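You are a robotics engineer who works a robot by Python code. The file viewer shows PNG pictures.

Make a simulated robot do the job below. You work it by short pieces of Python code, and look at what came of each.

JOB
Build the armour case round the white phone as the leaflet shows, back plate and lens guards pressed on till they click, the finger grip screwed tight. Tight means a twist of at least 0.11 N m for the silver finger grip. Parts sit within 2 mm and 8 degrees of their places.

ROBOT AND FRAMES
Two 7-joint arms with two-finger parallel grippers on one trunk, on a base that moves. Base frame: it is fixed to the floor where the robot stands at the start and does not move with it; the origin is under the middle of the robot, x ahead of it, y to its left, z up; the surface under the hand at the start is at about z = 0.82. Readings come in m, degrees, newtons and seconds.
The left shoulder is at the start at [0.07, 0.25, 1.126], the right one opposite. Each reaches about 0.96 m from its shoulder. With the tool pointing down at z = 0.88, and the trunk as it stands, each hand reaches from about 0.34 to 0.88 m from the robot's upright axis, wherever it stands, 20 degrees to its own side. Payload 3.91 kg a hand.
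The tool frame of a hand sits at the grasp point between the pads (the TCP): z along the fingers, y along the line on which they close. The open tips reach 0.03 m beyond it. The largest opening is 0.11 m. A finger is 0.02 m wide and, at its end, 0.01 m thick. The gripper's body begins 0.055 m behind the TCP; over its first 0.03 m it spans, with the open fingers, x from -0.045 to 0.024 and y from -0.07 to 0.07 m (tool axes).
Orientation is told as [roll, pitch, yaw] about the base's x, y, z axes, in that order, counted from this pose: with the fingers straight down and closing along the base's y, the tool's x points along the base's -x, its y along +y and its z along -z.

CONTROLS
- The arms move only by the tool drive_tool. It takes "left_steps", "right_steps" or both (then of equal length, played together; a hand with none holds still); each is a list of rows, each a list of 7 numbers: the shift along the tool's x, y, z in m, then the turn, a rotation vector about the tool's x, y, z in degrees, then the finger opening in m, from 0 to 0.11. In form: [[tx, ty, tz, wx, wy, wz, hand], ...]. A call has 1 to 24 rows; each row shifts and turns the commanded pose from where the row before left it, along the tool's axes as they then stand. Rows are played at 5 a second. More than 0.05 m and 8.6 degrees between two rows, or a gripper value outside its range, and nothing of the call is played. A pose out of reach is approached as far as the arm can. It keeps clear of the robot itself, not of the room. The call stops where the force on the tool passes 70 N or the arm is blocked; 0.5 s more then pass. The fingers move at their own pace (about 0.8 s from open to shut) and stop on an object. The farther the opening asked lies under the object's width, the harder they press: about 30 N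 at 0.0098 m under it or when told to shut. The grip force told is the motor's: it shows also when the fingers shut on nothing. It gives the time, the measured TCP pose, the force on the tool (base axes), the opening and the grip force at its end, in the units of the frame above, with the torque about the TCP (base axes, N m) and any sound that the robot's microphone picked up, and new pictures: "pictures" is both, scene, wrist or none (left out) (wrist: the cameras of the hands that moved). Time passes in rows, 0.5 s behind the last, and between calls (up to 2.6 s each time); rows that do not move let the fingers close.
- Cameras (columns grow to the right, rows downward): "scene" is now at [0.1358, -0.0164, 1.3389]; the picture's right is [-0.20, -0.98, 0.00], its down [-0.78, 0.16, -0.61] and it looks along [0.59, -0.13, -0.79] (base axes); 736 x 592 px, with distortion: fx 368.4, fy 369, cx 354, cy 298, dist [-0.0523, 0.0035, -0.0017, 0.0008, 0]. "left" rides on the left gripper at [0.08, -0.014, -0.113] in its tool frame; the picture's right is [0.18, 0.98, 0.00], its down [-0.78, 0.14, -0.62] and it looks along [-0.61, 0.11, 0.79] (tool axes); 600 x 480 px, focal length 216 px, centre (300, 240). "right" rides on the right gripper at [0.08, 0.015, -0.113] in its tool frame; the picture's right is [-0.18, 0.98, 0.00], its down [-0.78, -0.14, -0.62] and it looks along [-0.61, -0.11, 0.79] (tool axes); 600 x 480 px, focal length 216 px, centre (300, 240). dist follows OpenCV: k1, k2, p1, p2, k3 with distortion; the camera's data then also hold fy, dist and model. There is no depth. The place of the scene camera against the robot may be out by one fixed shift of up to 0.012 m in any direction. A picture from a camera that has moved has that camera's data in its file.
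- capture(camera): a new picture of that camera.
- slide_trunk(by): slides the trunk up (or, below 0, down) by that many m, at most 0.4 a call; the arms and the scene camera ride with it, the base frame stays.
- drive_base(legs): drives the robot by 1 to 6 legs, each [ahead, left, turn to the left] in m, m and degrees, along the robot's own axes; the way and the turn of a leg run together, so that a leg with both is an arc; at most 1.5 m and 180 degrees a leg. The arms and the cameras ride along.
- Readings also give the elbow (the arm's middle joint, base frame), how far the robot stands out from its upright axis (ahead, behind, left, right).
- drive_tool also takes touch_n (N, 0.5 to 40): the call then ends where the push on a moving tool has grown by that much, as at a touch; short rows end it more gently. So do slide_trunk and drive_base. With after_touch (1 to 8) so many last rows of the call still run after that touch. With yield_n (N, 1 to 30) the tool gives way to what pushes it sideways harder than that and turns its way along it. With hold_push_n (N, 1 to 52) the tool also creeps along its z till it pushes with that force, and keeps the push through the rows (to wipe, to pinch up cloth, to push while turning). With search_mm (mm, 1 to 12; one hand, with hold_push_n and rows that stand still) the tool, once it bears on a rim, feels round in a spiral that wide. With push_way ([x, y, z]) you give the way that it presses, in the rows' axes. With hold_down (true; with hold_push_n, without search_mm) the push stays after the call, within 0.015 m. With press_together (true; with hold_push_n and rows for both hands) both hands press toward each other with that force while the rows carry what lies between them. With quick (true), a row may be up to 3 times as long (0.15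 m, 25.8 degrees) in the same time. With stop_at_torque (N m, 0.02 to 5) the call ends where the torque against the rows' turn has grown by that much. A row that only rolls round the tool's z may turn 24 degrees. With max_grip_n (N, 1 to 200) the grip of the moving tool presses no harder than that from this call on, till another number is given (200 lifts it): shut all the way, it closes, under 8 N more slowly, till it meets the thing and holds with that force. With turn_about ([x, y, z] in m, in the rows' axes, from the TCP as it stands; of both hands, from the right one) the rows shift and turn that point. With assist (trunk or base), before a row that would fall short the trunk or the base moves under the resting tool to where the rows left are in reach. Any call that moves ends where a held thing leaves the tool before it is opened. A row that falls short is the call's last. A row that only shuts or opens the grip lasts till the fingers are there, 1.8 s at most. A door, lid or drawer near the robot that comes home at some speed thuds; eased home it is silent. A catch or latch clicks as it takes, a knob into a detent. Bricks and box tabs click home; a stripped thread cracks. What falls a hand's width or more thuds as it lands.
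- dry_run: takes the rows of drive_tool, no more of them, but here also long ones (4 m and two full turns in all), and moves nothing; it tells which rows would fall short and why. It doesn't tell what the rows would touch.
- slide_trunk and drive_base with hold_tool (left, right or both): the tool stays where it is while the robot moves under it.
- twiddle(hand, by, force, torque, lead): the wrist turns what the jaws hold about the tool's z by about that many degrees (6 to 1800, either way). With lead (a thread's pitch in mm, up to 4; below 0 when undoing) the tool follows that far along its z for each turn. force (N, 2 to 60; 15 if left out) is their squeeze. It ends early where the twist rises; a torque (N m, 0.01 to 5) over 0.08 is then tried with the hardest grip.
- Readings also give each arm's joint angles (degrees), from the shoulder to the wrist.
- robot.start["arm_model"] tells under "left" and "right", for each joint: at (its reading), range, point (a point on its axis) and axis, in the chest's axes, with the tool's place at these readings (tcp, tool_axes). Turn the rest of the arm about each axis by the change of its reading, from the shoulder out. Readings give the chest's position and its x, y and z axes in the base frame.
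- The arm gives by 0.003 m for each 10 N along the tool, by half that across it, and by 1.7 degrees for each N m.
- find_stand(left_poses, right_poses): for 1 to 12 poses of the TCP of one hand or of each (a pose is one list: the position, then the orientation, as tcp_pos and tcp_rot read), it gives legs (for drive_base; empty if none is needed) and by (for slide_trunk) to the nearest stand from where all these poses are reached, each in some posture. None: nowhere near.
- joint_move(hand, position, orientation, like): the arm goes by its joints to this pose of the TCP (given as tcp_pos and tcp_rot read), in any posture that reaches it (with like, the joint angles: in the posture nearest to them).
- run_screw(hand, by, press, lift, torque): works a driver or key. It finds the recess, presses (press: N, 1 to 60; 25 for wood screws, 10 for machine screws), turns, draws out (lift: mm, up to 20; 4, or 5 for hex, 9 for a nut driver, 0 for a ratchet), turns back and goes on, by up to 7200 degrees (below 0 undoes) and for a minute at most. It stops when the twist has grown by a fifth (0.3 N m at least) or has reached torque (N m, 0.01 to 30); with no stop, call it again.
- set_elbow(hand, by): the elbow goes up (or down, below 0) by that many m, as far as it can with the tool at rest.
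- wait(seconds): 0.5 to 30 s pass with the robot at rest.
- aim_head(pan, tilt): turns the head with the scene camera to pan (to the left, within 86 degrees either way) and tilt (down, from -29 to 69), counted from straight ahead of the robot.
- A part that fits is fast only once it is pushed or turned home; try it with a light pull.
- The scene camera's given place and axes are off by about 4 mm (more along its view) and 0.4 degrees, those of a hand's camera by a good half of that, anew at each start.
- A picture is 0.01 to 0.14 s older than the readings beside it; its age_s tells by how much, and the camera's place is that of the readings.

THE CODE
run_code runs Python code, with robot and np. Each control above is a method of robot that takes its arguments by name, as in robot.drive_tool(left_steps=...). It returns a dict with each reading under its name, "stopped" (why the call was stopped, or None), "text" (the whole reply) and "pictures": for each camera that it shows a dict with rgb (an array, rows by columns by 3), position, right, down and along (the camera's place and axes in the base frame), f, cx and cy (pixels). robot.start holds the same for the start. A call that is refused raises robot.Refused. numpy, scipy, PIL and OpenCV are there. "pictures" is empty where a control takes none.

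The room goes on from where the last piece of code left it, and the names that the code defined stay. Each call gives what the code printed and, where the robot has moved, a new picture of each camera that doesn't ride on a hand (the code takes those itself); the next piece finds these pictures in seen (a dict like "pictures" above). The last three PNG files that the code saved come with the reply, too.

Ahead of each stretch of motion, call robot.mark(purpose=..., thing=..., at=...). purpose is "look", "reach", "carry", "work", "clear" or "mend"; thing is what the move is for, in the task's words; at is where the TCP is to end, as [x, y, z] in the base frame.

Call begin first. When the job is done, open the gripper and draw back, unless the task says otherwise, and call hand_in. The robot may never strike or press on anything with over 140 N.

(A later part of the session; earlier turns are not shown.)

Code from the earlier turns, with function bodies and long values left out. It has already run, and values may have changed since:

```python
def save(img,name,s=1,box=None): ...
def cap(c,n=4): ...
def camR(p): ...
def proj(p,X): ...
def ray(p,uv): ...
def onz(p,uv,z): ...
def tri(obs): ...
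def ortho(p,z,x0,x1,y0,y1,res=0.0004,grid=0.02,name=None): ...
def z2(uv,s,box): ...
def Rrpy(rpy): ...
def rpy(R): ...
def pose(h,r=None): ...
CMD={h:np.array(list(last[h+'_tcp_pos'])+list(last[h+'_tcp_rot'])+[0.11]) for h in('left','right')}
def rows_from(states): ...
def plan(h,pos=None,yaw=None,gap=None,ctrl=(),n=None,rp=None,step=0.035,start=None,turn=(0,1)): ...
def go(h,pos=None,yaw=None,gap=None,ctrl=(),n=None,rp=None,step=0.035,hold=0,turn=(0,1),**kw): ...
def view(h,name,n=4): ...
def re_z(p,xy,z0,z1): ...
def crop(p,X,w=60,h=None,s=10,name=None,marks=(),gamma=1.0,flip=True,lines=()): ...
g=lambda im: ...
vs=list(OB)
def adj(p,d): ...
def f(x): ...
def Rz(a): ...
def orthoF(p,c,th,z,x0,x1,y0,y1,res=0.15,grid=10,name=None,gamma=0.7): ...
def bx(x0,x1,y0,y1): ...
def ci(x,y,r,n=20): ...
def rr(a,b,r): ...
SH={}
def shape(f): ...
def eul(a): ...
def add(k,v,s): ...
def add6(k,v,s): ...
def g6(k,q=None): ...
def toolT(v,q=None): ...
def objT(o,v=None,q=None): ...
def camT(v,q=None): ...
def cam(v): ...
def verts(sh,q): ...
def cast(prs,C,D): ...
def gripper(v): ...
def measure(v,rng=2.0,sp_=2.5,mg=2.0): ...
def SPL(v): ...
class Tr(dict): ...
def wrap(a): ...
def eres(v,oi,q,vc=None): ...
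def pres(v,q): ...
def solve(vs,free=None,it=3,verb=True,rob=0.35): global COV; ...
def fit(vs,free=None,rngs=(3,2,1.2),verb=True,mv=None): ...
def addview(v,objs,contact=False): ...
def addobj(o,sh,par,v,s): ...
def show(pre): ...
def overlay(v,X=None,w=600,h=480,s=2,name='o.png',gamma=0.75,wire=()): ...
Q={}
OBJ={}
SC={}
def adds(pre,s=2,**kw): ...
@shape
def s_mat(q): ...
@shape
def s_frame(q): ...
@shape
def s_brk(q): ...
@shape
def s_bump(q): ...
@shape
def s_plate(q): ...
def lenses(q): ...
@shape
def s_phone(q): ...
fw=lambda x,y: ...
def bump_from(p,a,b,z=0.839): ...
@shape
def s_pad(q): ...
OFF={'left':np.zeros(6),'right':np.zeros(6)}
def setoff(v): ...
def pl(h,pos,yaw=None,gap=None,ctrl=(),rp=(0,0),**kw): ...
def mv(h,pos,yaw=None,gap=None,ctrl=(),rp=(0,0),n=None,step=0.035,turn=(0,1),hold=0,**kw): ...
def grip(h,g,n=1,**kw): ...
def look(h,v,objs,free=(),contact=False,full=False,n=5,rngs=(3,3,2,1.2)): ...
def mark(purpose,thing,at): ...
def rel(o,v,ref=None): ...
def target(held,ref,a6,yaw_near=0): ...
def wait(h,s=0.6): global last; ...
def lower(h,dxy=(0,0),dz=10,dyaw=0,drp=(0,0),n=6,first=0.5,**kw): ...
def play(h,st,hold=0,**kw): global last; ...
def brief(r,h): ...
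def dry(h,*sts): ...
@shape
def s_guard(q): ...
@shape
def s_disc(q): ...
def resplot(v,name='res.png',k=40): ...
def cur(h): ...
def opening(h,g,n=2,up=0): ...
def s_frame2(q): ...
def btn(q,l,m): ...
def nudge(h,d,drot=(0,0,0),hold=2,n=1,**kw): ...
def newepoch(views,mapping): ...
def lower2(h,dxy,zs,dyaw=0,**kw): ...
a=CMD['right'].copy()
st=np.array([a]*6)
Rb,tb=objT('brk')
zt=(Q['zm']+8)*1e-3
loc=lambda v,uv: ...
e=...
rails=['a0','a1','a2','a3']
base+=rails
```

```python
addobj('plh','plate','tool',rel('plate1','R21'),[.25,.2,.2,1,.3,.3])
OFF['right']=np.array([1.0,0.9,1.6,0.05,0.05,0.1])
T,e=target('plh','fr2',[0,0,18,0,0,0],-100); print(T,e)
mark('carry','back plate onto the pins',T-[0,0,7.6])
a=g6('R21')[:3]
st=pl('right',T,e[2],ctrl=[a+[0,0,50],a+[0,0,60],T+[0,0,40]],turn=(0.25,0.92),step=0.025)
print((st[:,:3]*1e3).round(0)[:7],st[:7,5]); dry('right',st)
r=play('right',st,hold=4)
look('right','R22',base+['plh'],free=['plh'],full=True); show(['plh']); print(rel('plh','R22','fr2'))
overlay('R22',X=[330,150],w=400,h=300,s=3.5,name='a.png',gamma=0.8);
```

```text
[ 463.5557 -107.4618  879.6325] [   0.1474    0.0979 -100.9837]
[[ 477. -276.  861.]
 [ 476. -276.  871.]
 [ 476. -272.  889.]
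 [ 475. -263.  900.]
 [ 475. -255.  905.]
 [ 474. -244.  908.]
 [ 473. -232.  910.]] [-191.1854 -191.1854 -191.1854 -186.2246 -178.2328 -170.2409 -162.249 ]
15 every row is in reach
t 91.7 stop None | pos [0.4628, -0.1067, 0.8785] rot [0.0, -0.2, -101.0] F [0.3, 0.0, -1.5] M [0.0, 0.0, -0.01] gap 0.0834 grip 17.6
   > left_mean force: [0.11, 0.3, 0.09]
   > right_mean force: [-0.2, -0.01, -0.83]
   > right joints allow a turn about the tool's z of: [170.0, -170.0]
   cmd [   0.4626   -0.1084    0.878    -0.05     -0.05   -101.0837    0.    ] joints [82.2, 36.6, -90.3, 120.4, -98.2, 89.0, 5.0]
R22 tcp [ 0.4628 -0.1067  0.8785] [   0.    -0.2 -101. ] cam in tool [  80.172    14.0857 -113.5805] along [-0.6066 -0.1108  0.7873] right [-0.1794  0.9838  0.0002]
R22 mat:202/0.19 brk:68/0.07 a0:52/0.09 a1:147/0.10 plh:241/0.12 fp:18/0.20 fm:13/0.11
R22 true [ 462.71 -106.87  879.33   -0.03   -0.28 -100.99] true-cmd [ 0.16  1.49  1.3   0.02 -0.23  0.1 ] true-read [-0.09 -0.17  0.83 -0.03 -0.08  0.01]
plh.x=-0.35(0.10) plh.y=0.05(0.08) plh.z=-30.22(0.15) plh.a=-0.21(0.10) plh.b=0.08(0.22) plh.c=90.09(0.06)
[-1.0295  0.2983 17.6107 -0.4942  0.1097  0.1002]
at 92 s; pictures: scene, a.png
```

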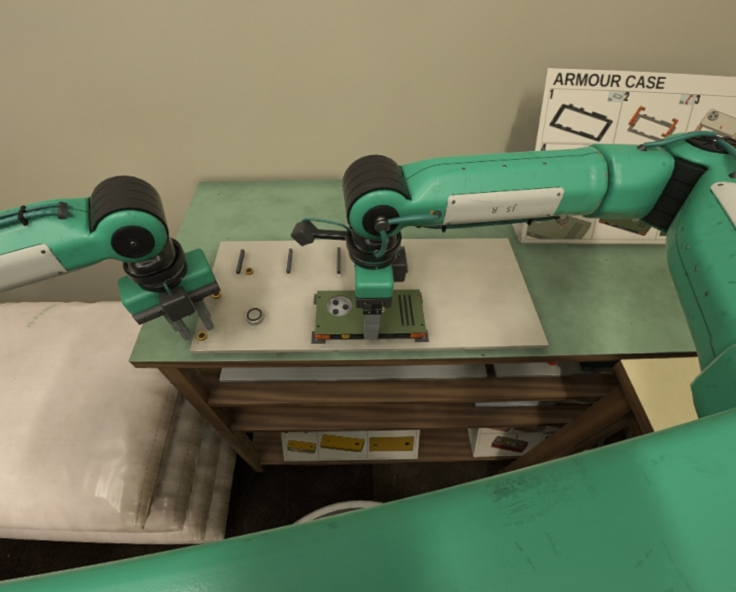

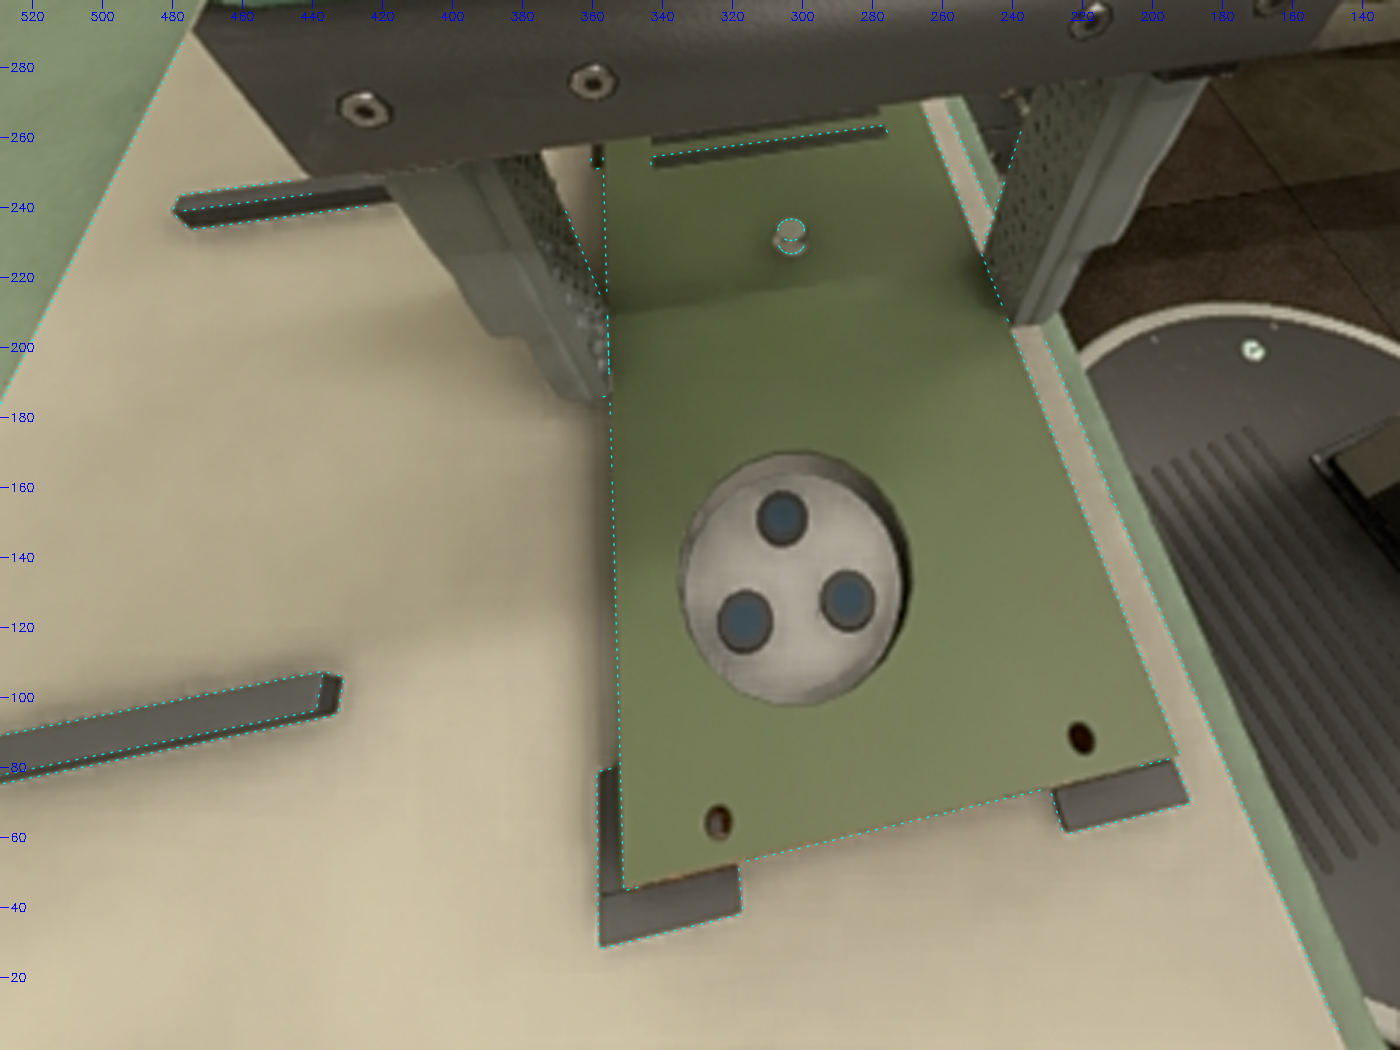

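```python
src=open('ba.py').read()
src=src.replace("ok=(ti<to)&(ti>0)&(ti<best[k]); kk","ok=(ti<to)&(ti>0)&(ti<best[k])\n        if m in('green','win'): ok&=np.linalg.norm((o+ti[:,None]*(D[k]@R))[:,:2]-[Q['H.cx'],Q['H.cy']],axis=1)>19.8\n        kk")
open('ba.py','w').write(src); _SH=dict(SH); exec(src); SH.update(_SH)
def lower3(h,dxy,zs,drot=(0,0,0),**kw):
    a=CMD[h].copy(); d=Rz(Q['frame.c'])[:2,:2]@np.array(dxy)*1e-3
    st=np.array([a]*(len(zs)+1)); st[1:,:2]+=d; st[1:,2]-=np.array(zs)*1e-3; st[1:,3:6]+=drot
    return play(h,st,**kw)
r=lower3('right',(0.85,-0.35),[1.6,3.1],(0,0.3,-0.07),hold=2)
look('right','R23',base+['plh'],free=['plh'],full=True,rngs=(3,2,1.2)); print(rel('plh','R23','fr2'))
overlay('R23',X=[280,110],w=200,h=170,s=7,name='a.png',gamma=0.8);
```

```text
t 92.6 stop None | pos [0.4636, -0.1072, 0.8765] rot [-0.2, 0.4, -101.0] F [-0.9, -0.1, 0.0] M [0.02, 0.05, 0.0] gap 0.0834 grip 17.8
   > left_mean force: [0.09, -0.12, 0.34]
   > right_mean force: [-0.18, -0.03, -1.09]
   > right joints allow a turn about the tool's z of: [170.0, -170.0]
   cmd [   0.4633   -0.1089    0.8749   -0.05      0.25   -101.1537    0.    ] joints [81.7, 36.9, -90.4, 120.2, -98.6, 88.4, 4.4]
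R23 tcp [ 0.4636 -0.1072  0.8765] [  -0.2    0.4 -101. ] cam in tool [  79.9397   13.7653 -112.0934] along [-0.6063 -0.1074  0.788 ] right [-0.1775  0.9841 -0.0024]
R23 mat:199/0.12 brk:80/0.07 ph:97/0.21 a0:51/0.08 a1:150/0.10 plh:229/0.15 fp:13/0.19 fm:13/0.13
R23 true [ 464.16 -107.64  875.77   -0.1     0.26 -100.97] true-cmd [ 0.84  1.23  0.84 -0.05  0.01  0.19] true-read [ 0.56 -0.44 -0.73  0.1  -0.14  0.03]
[ 0.5286  0.1263 14.0001  0.0181  0.1771  0.0956]
at 93 s; pictures: scene, a.png
```

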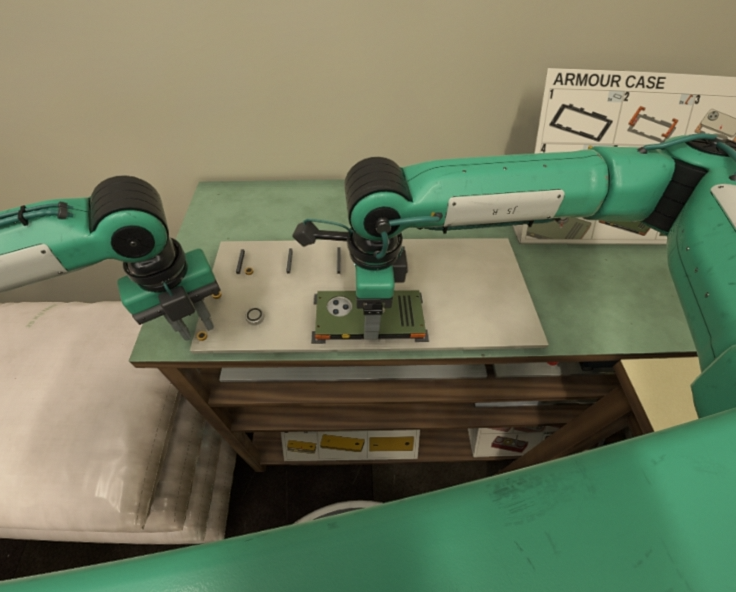

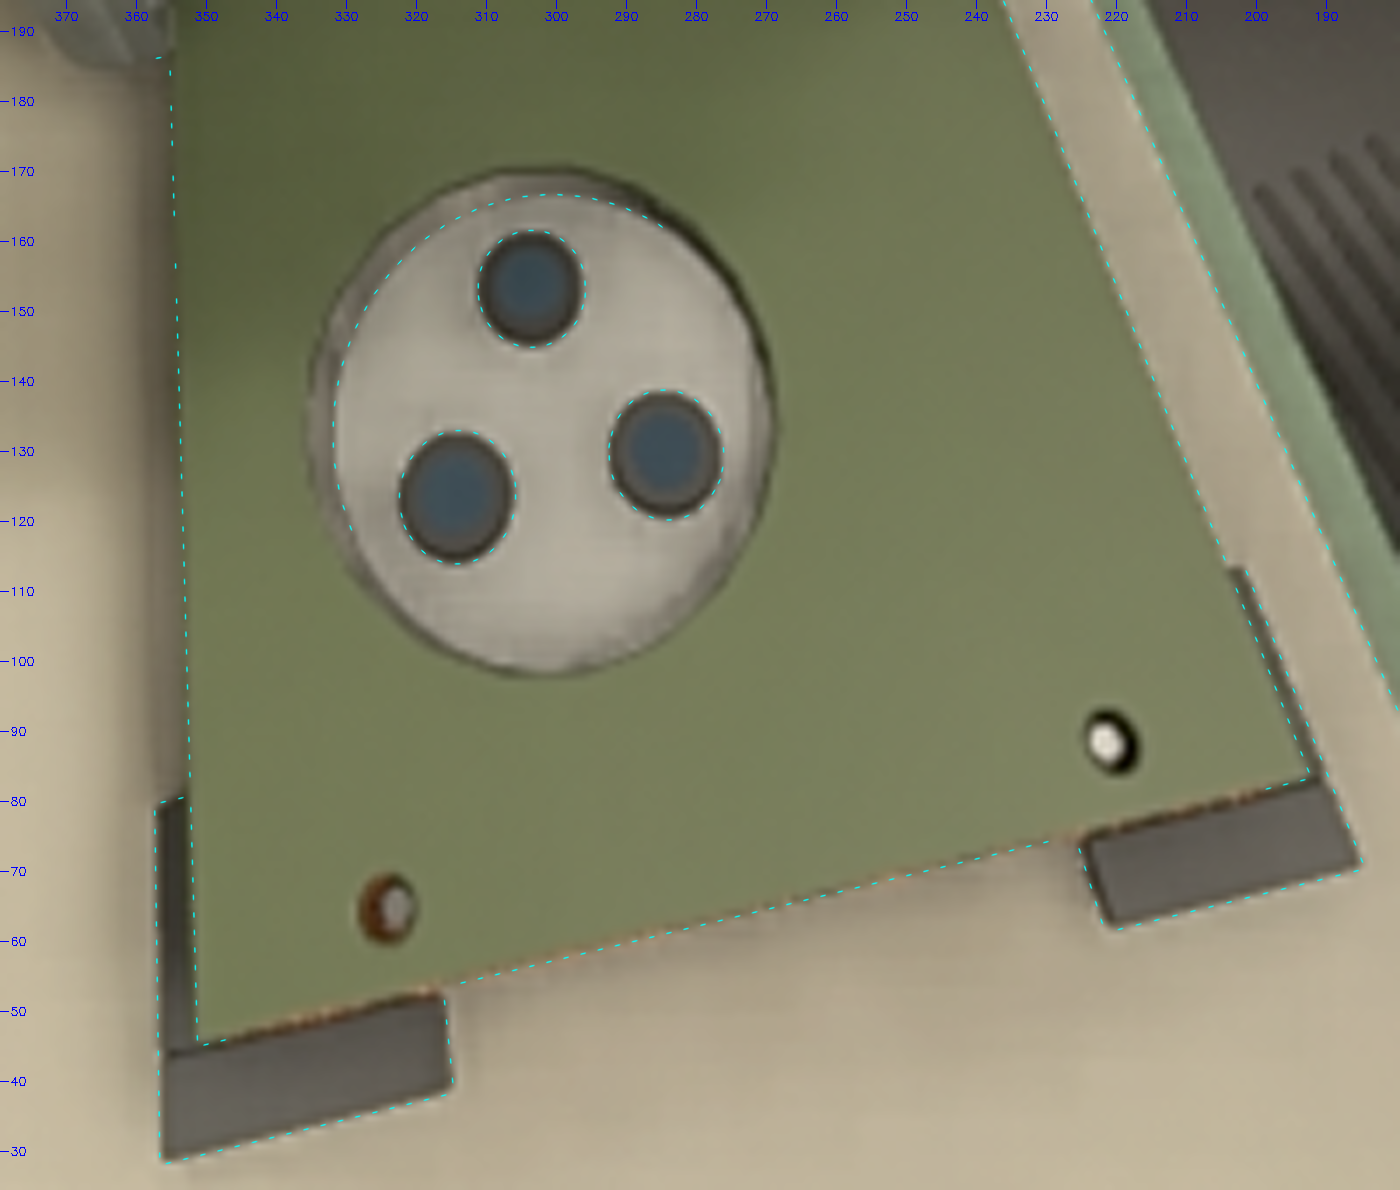

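```python
r=lower3('right',(-0.4,-0.08),[0.1,0.8,1.8,2.8,3.8,4.8],(0,0,-0.05),touch_n=4)
look('right','R24',base+['plh'],contact=True,rngs=(3,2,1.2)); print(rel('plh','R24','fr2')); vs.remove('R24')
overlay('R24',X=[280,110],w=200,h=170,s=7,name='a.png',gamma=0.8);
```

```text
t 94.4 stop stopped in row 6 (right hand): the force on the tool changed by as much as was asked; the commanded pose now lies on the row's line, as far along as the tool got | pos [0.4633, -0.107, 0.8727] rot [-0.1, 0.4, -101.0] F [1.3, 2.8, -1.5] M [0.01, -0.06, 0.0] gap 0.0834 grip 17.2
   > right joints allow a turn about the tool's z of: [170.0, -170.0]
   > heard: snap
   cmd [   0.4629   -0.1089    0.8719   -0.05      0.25   -101.2037    0.    ] joints [81.4, 36.9, -90.5, 120.3, -99.0, 88.2, 4.5]
R24 tcp [ 0.4633 -0.107   0.8727] [  -0.1    0.4 -101. ] cam in tool [  81.2689   15.536  -112.6627] along [-0.6065 -0.1061  0.788 ] right [-0.1767  0.9843 -0.0034]
R24 mat:196/0.12 brk:84/0.08 ph:66/0.20 a0:50/0.08 a1:153/0.14 plh:195/0.27 fp:14/0.21 fm:13/0.13
R24 true [ 463.61 -107.51  872.84    0.      0.24 -100.97]
[ 0.0086  0.1385 11.0676 -0.0024  0.0759  0.096 ]
at 94 s; pictures: scene, a.png
```

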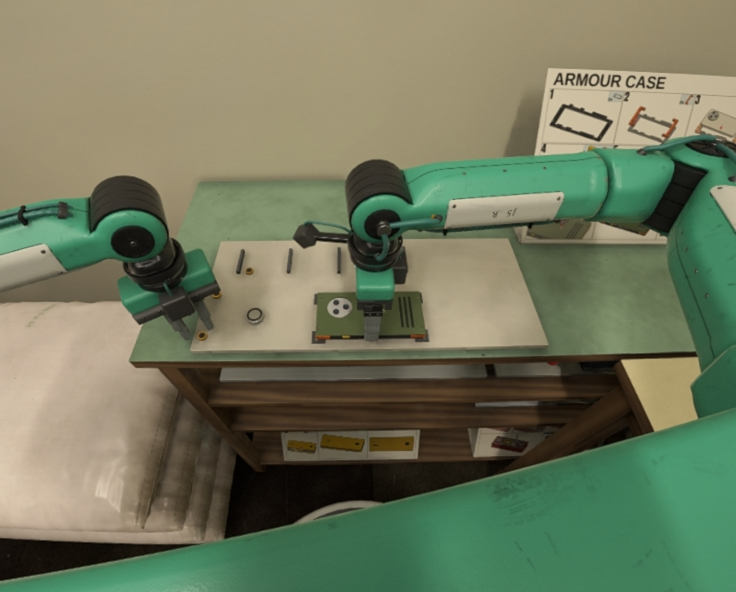

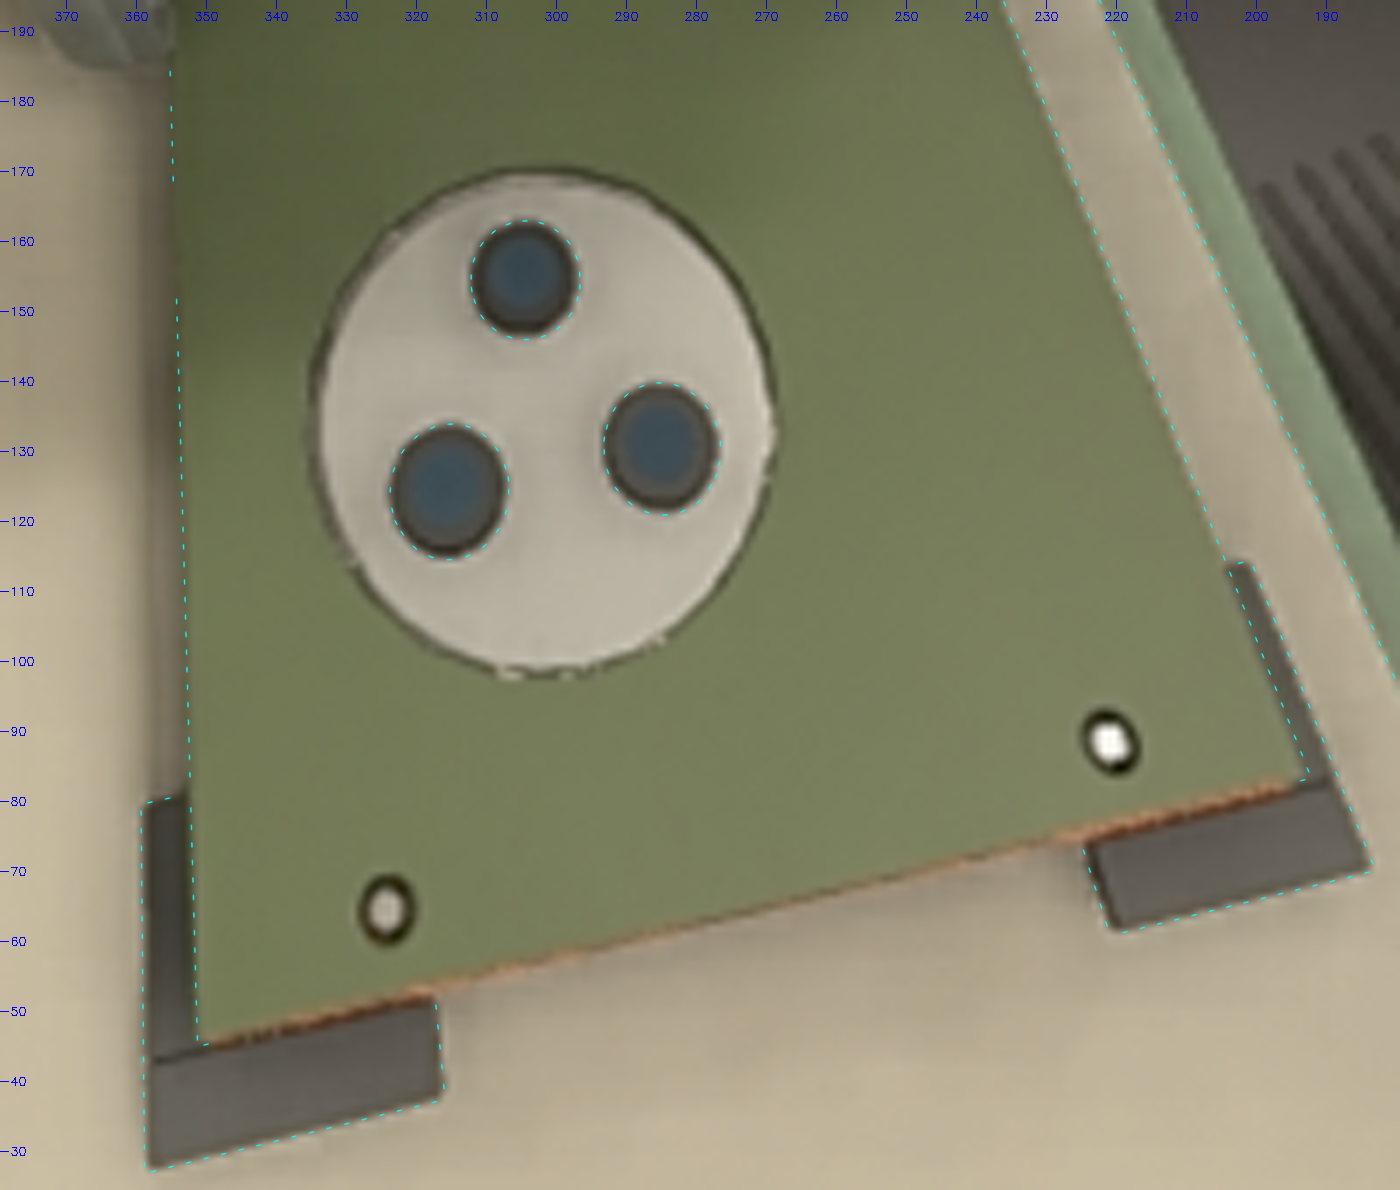

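```python
mark('work','press the back plate home',g6('R24')[:3]-[0,0,0.7])
r=play('right',np.array([CMD['right']]),hold=7,hold_push_n=16)
look('right','R25',base+['plh'],contact=True,rngs=(3,2,1.2)); print(rel('plh','R25','fr2')); vs.remove('R25')
overlay('R25',X=[280,110],w=200,h=170,s=7,name='a.png',gamma=0.8);
s=cap('scene',4); save((255*(s['rgb']/255.)**.6).astype(np.uint8),'c.png',10,(300,280,440,355))
```

```text
t 96.0 stop None | pos [0.4641, -0.1083, 0.872] rot [0.1, 0.3, -101.0] F [0.2, 0.1, 16.1] M [0.01, 0.04, -0.02] gap 0.0833 grip 17.7
   > left_mean force: [-0.08, 0.14, 0.07]
   > right_mean force: [-0.06, 0.02, 13.27]
   > right joints allow a turn about the tool's z of: [170.0, -170.0]
   cmd [   0.4629   -0.1089    0.8712   -0.05      0.25   -101.2037    0.    ] joints [81.2, 36.9, -90.6, 120.1, -99.4, 88.0, 4.4]
R25 tcp [ 0.4641 -0.1083  0.872 ] [   0.1    0.3 -101. ] cam in tool [  80.6898   14.9876 -113.6531] along [-0.603  -0.109   0.7902] right [-0.1782  0.984  -0.0002]
R25 mat:196/0.11 fr2:2/0.55 brk:85/0.09 ph:64/0.13 a0:47/0.08 a1:153/0.12 plh:169/0.38 fp:13/0.15 fm:14/0.15
R25 true [ 463.5  -107.55  871.43    0.12    0.36 -100.98]
[-0.0304  0.1311  9.6583  0.1102 -0.0398  0.084 ]
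at 96 s; pictures: scene, a.png, c.png
```

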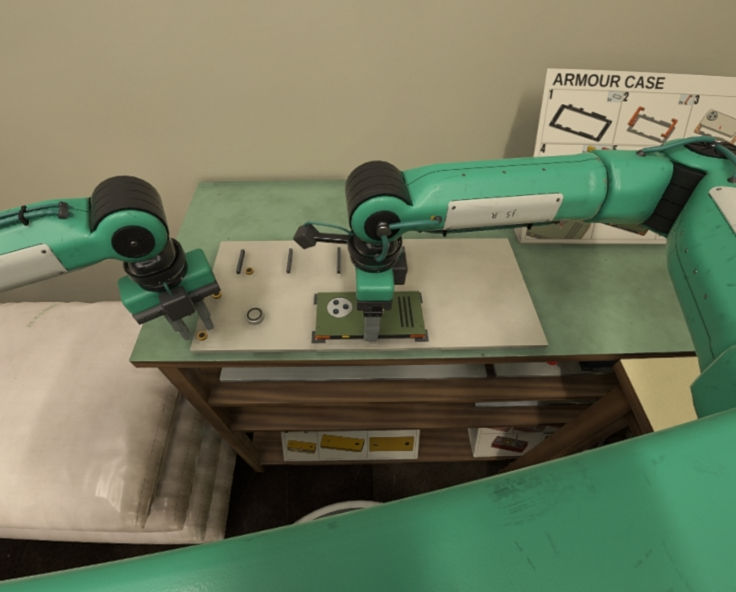

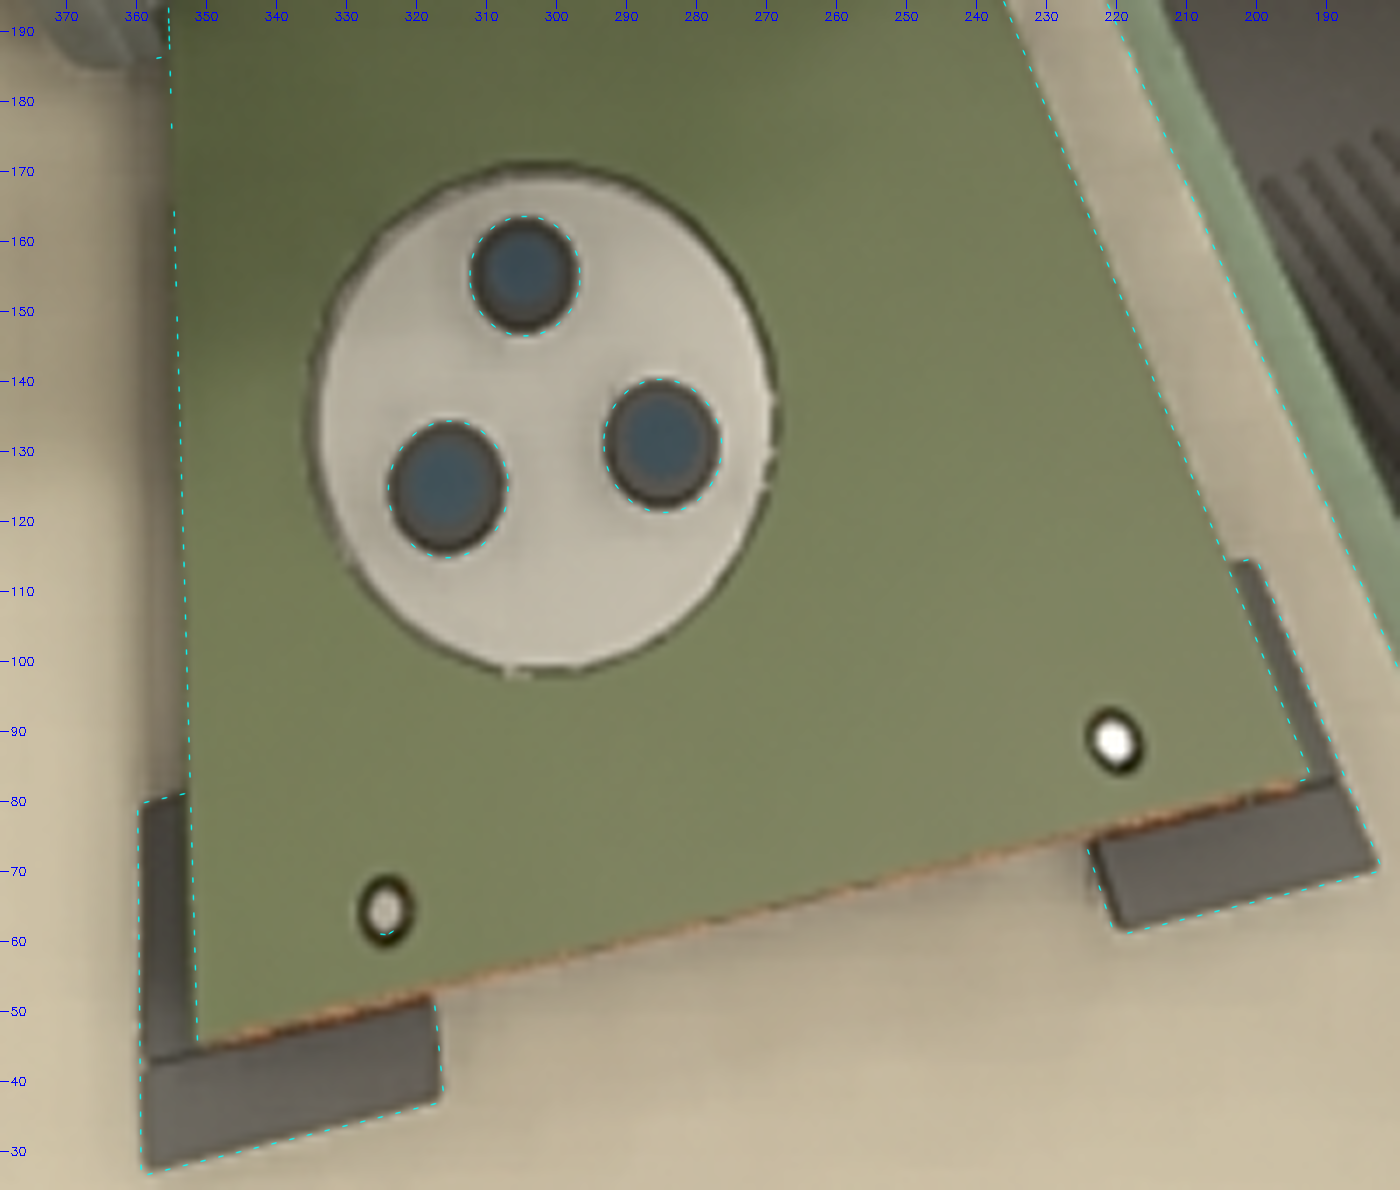

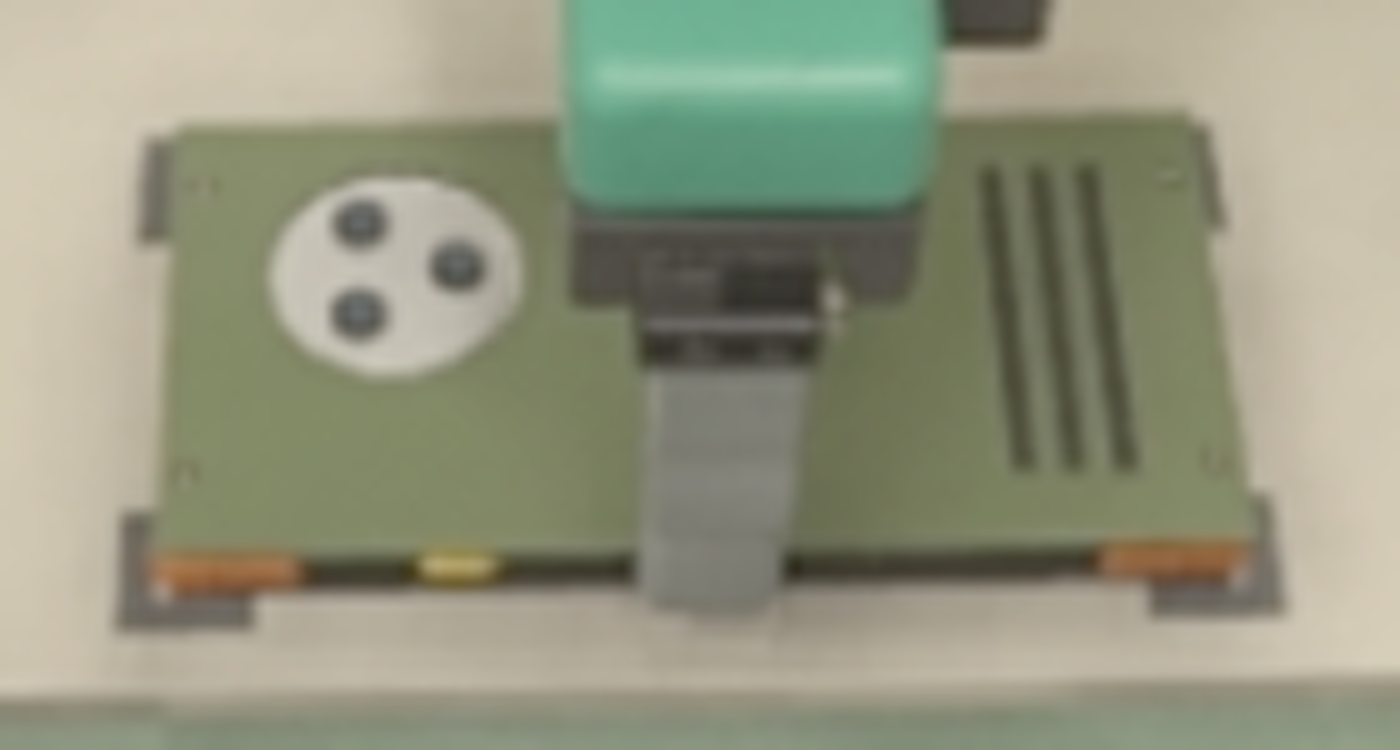

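```python
mark('work','check the back plate with a light pull',g6('R25')[:3]+[0,0,1.7])
r=lower3('right',(0,0),[-0.8,-1.6],hold=4)
look('right','R26',base+['plh'],contact=True,rngs=(3,2,1.2)); print(rel('plh','R26','fr2')); vs.remove('R26')
```

```text
t 97.3 stop None | pos [0.4641, -0.1083, 0.872] rot [0.1, 0.3, -101.0] F [-0.1, -0.4, 14.1] M [0.02, 0.02, -0.02] gap 0.0833 grip 17.6
   > left_mean force: [0.22, 0.06, -0.03]
   > right_mean force: [-0.68, 0.62, 13.63]
   > right joints allow a turn about the tool's z of: [170.0, -170.0]
   cmd [   0.4629   -0.1089    0.8728   -0.05      0.25   -101.2037    0.    ] joints [81.1, 36.9, -90.5, 120.1, -99.4, 88.0, 4.4]
R26 tcp [ 0.4641 -0.1083  0.872 ] [   0.1    0.3 -101. ] cam in tool [  80.7083   15.0855 -113.5528] along [-0.6031 -0.1095  0.7901] right [-0.1782  0.984   0.0004]
R26 mat:196/0.12 fr2:2/0.55 brk:85/0.08 ph:64/0.15 a0:47/0.08 a1:153/0.11 plh:162/0.40 fp:12/0.14 fm:13/0.14
R26 true [ 463.52 -107.55  871.31    0.09    0.34 -100.98]
[-0.0208  0.1272  9.5433  0.096  -0.0148  0.0867]
at 97 s; pictures: scene
```

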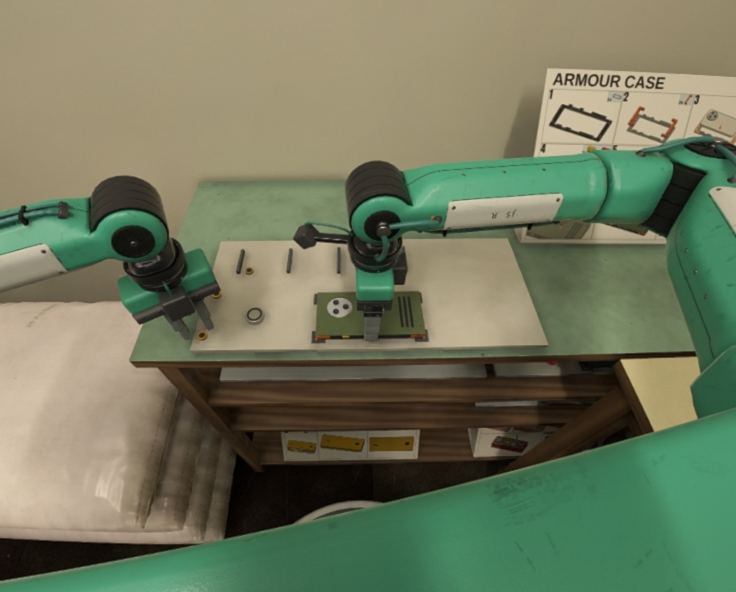

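```python
r=lower3('right',(0,0),[-2.5,-5,-6.8],hold=4)
look('right','R27',base+['plh'],contact=True,rngs=(3,2,1.2)); print(rel('plh','R27','fr2')); vs.remove('R27')
```

```text
t 98.8 stop None | pos [0.4641, -0.1084, 0.8723] rot [-0.1, 0.5, -101.0] F [0.9, 1.7, -3.8] M [0.11, -0.07, -0.04] gap 0.0833 grip 17.8
   > left_mean force: [0.05, 0.29, 0.35]
   > right_mean force: [0.8, 1.97, -3.39]
   > right joints allow a turn about the tool's z of: [170.0, -170.0]
   cmd [   0.4629   -0.1089    0.8796   -0.05      0.25   -101.2037    0.    ] joints [81.2, 37.0, -90.4, 120.3, -99.2, 88.1, 4.4]
R27 tcp [ 0.4641 -0.1084  0.8723] [  -0.1    0.5 -101. ] cam in tool [  81.0401   14.3965 -112.5224] along [-0.6049 -0.1079  0.7889] right [-0.1782  0.984  -0.002 ]
R27 mat:196/0.11 fr2:2/0.56 brk:85/0.09 ph:64/0.22 a0:47/0.09 a1:153/0.14 plh:165/0.41 fp:11/0.15 fm:13/0.13
R27 true [ 463.56 -107.63  871.59   -0.05    0.44 -100.98]
[-0.0392  0.1151  9.825   0.1921  0.128   0.084 ]
at 99 s; pictures: scene
```

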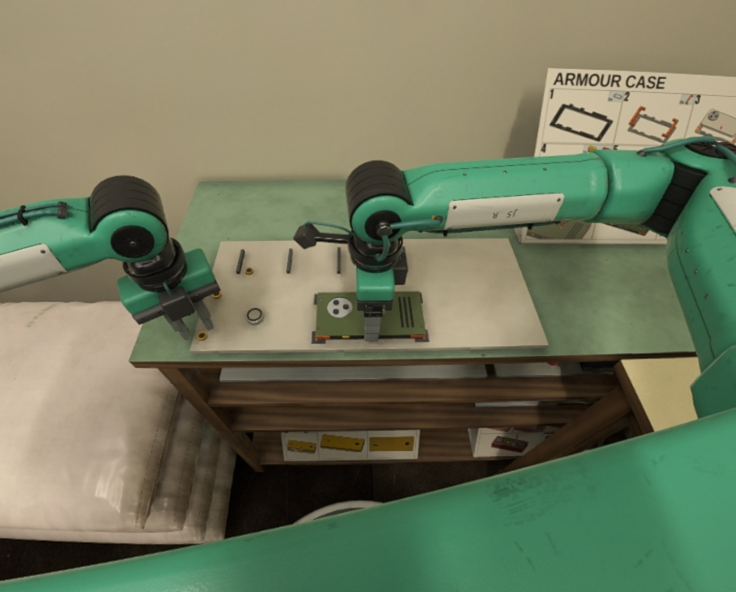

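```python
CMD['right'][2]=0.8716+0.001-OFF['right'][2]*1e-3
T=[435,-350,950]; mark('clear','back plate',T)
p0=cur('right'); s0=opening('right',0.096,up=-0.8)
s1=pl('right',T,-5,0.096,ctrl=[p0+[0,0,75]],start=s0[-1],turn=(0.25,1))
r=play('right',np.vstack([s0,s1[1:]]))
addobj('fr3','frame','world',g6('fr2'),[.5,.5,0,0,0,.3])
for o,n in(('bA3','bA4'),('bB3','bB4'),('ph','ph4'),('yS','y4'),('rS','r4')): addobj(n,OBJ[o][0],'fr3',g6(o),[.5,.5,.15,0,0,.2])
addobj('pl','plate','fr3',[0,0,10.4,0,0,0],[.15,.15,.5,.3,.3,.1])
newepoch([],{'fr2':'fr3','bA3':'bA4','bB3':'bB4','ph':'ph4','yS':'y4','rS':'r4'}); base+=['pl']
look('right','R28',base,free=['fr3','pl','ph4'],contact=True); look('left','L23',base,free=['fr3','pl','ph4'],full=True)
print(rel('fr3',None,'fr2')); show(['pl.','ph4','r4','y4','g1','U.']); print(rel('g1','L23'))
overlay('R28',X=[465,-107,840],w=220,h=170,s=6,name='a.png',gamma=0.8);
overlay('L23',X=[420,240],w=340,h=200,s=4,name='b.png',gamma=0.8);
```

```text
t 103.3 stop None | pos [0.4346, -0.3518, 0.9528] rot [-0.1, 0.1, -5.2] F [-0.2, -0.3, -0.5] M [0.0, -0.03, 0.02] gap 0.0963 grip 0.1
   > right joints allow a turn about the tool's z of: [290.0, -50.0]
   cmd [ 0.4342 -0.3512  0.9492  0.0476 -0.0149 -5.1864  0.096 ] joints [85.7, 75.2, -82.7, 127.8, -89.1, 93.3, -122.2]
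R28 tcp [ 0.4346 -0.3518  0.9528] [-0.1  0.1 -5.2] cam in tool [  78.8895   14.9357 -111.2887] along [-0.6067 -0.112   0.787 ] right [-0.1795  0.9837  0.0016]
R28 mat:120/0.54 brk:41/0.08 bB4:2/0.33 ph4:13/0.11 a0:29/0.07 a1:61/0.05 a2:8/0.08 pl:202/0.13 fp:23/0.12 fm:24/0.06
R28 true [ 434.75 -351.58  951.75   -0.19    0.16   -5.25]
L23 tcp [0.4815 0.1587 0.8812] [   0.    -0.2 -161.4] cam in tool [  80.6355  -14.7242 -112.7822] along [-0.6045  0.1127  0.7886] right [ 0.1789  0.9839 -0.0035]
L23 mat:212/0.60 brk:20/0.11 bA4:3/0.13 g1:52/0.22 g2:53/0.22 g3:54/0.25 d0:80/0.27 ph4:64/0.13 a0:3/0.07 a1:41/0.06 a2:87/0.05 a3:147/0.07 pl:87/0.15 fp:20/0.36 fm:14/0.39
L23 true [ 481.58  158.96  881.66    0.11   -0.26 -161.36] true-cmd [-0.3   0.52  1.81  0.11 -0.16 -0.26] true-read [ 0.08  0.26  0.46  0.11 -0.06  0.04]
[ 0.1995  0.1503  0.      0.      0.     -0.1724]
U.r=7.39(0.02) U.h=4.94(0.05) U.g=5.20(0.03) g1.x=480.87(0.17) g1.y=158.86(0.16) g1.z=0.00(0.00) g1.a=0.00(0.00) g1.b=0.00(0.00) g1.c=0.00(0.00) ph4.x=-0.38(0.25) ph4.y=0.43(0.24) ph4.z=2.87(0.11) ph4.a=-0.02(0.00) ph4.b=-0.04(0.00) ph4.c=0.04(0.19) y4.x=-38.41(0.50) y4.y=38.02(0.50) y4.z=2.58(0.15) y4.a=0.04(0.00) y4.b=-0.98(0.00) y4.c=179.79(0.20) r4.x=36.98(0.50) r4.y=38.05(0.50) r4.z=2.60(0.15) r4.a=0.01(0.00) r4.b=-1.35(0.00) r4.c=-0.09(0.20) pl.x=0.05(0.13) pl.y=0.03(0.14) pl.z=10.88(0.10) pl.a=-0.23(0.07) pl.b=-0.04(0.15) pl.c=-0.02(0.09)
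[  0.4806  -0.2235 -50.1028   0.1831  -0.2081 161.3611]
at 103 s; pictures: scene, a.png, b.png
```

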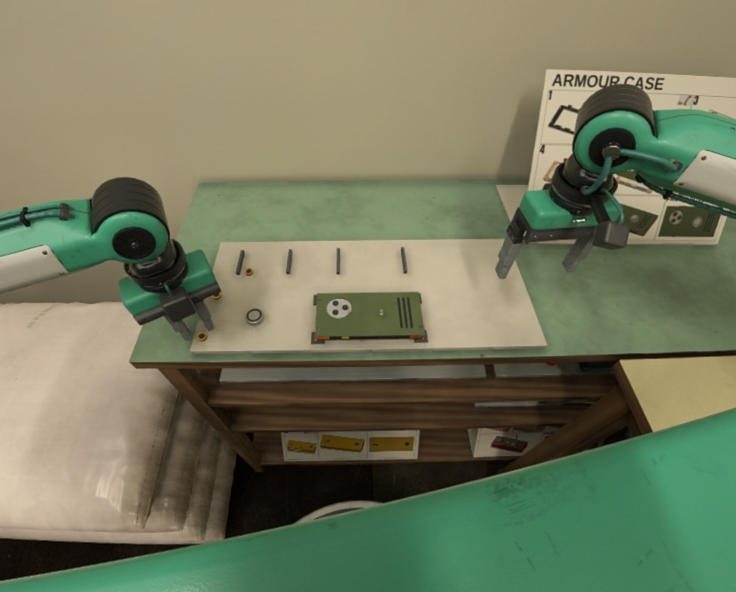

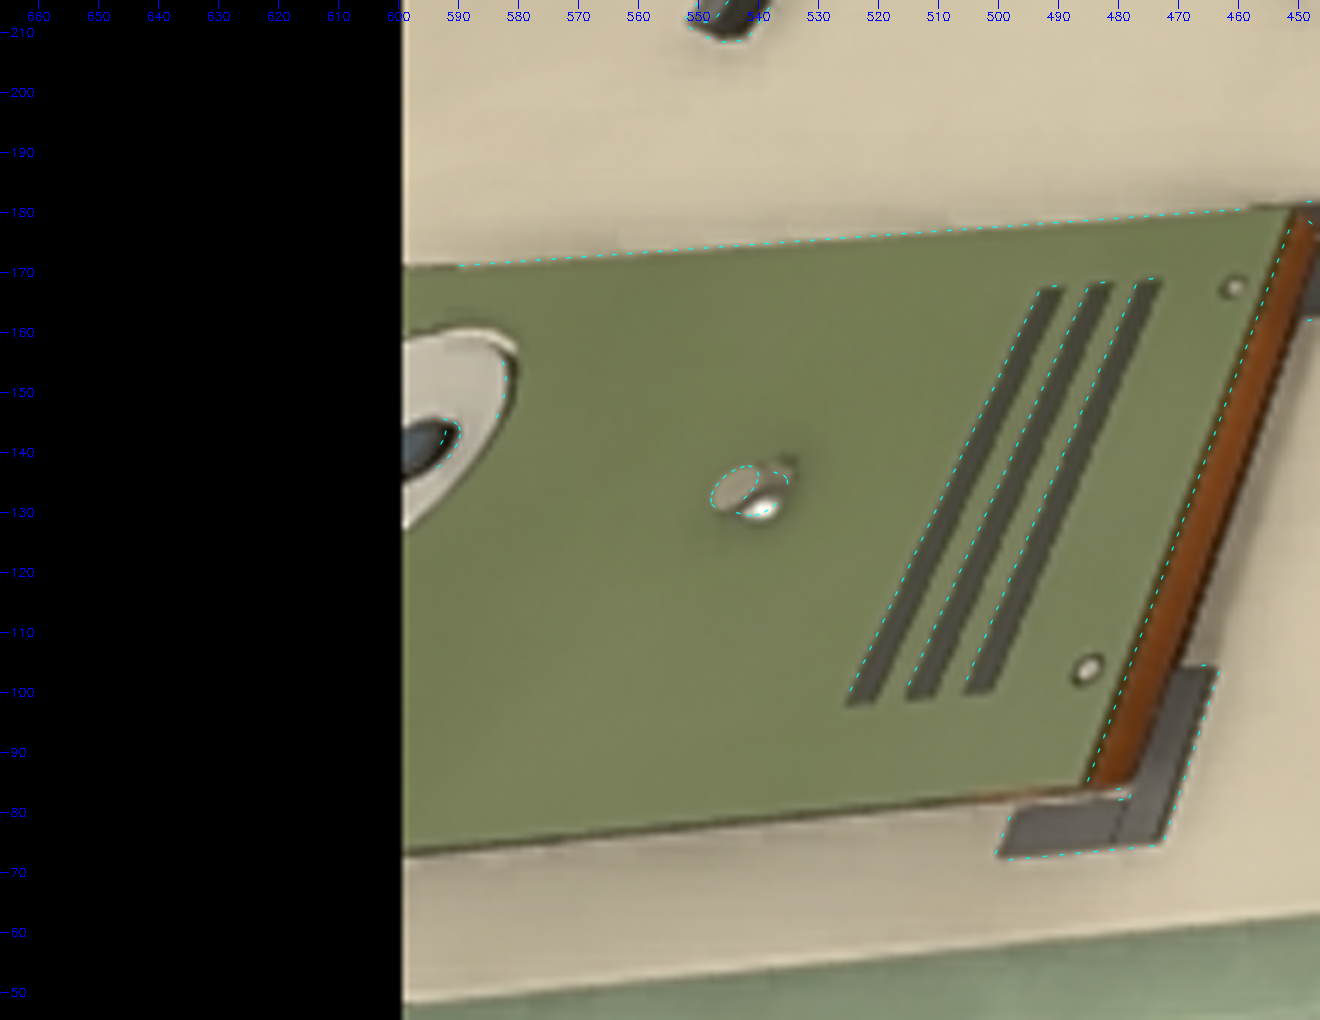

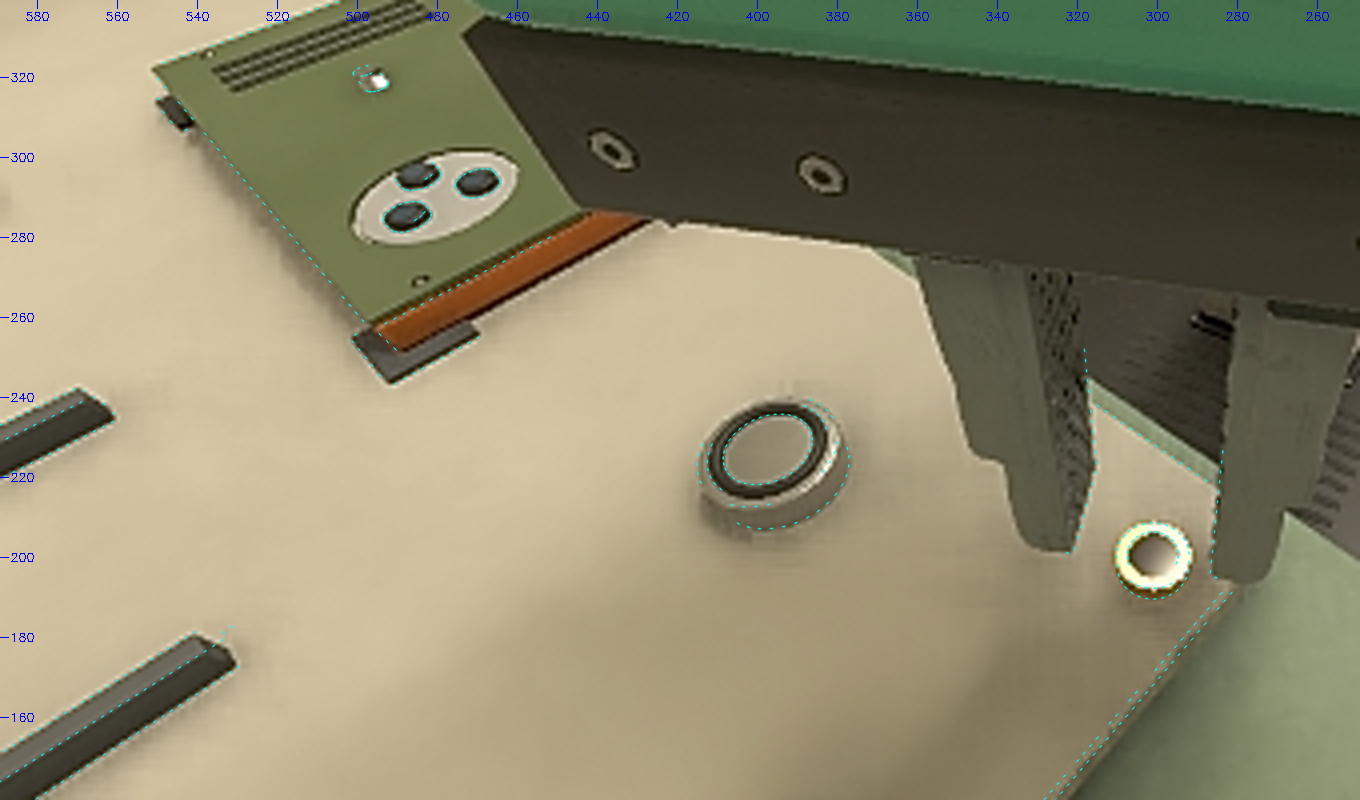

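```python
def gtarget(o,yaw,dx,h=32.3):
    R,t=objT(o); return t+Rz(yaw)@[-dx,0,h]
T=gtarget('g1',-161.1,3.3); mark('reach','first lens guard',T)
r=mv('left',T,-161.1,0.021,n=4,ctrl=[T+[0,0,10]],hold=1)
look('left','L24',base,rngs=(3,2,1.2)); a=rel('g1','L24'); print(a); vs.remove('L24')
```

```text
t 104.6 stop None | pos [0.4836, 0.1596, 0.8638] rot [0.0, -0.3, -161.4] F [0.2, 0.2, 0.0] M [-0.03, -0.02, -0.01] gap 0.0216 grip 0.0
   > left joints allow a turn about the tool's z of: [80.0, -260.0]
   cmd [   0.4843    0.1594    0.8621   -0.1069    0.1557 -160.8383    0.021 ] joints [81.5, 43.9, -92.0, 118.8, 80.9, -85.9, -86.1]
L24 tcp [0.4836 0.1596 0.8638] [   0.    -0.3 -161.4] cam in tool [  80.4052  -14.3132 -113.0225] along [-0.6049  0.1116  0.7884] right [ 0.1777  0.9841 -0.003 ]
L24 mat:209/0.73 fr3:11/0.12 brk:22/0.12 bA4:15/0.09 g1:53/0.20 g2:52/0.17 g3:55/0.27 d0:89/0.35 ph4:72/0.17 a1:18/0.12 a2:61/0.06 a3:144/0.07 pl:106/0.19 fp:21/0.11 fm:13/0.39
L24 true [ 484.09  159.86  863.57    0.05   -0.3  -161.33] true-cmd [-0.2   0.45  1.52  0.16 -0.46 -0.49] true-read [ 0.49  0.26 -0.23  0.05 -0.    0.07]
[  3.2057  -0.1107 -32.027    0.1477  -0.2718 161.3295]
at 105 s; pictures: scene
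```

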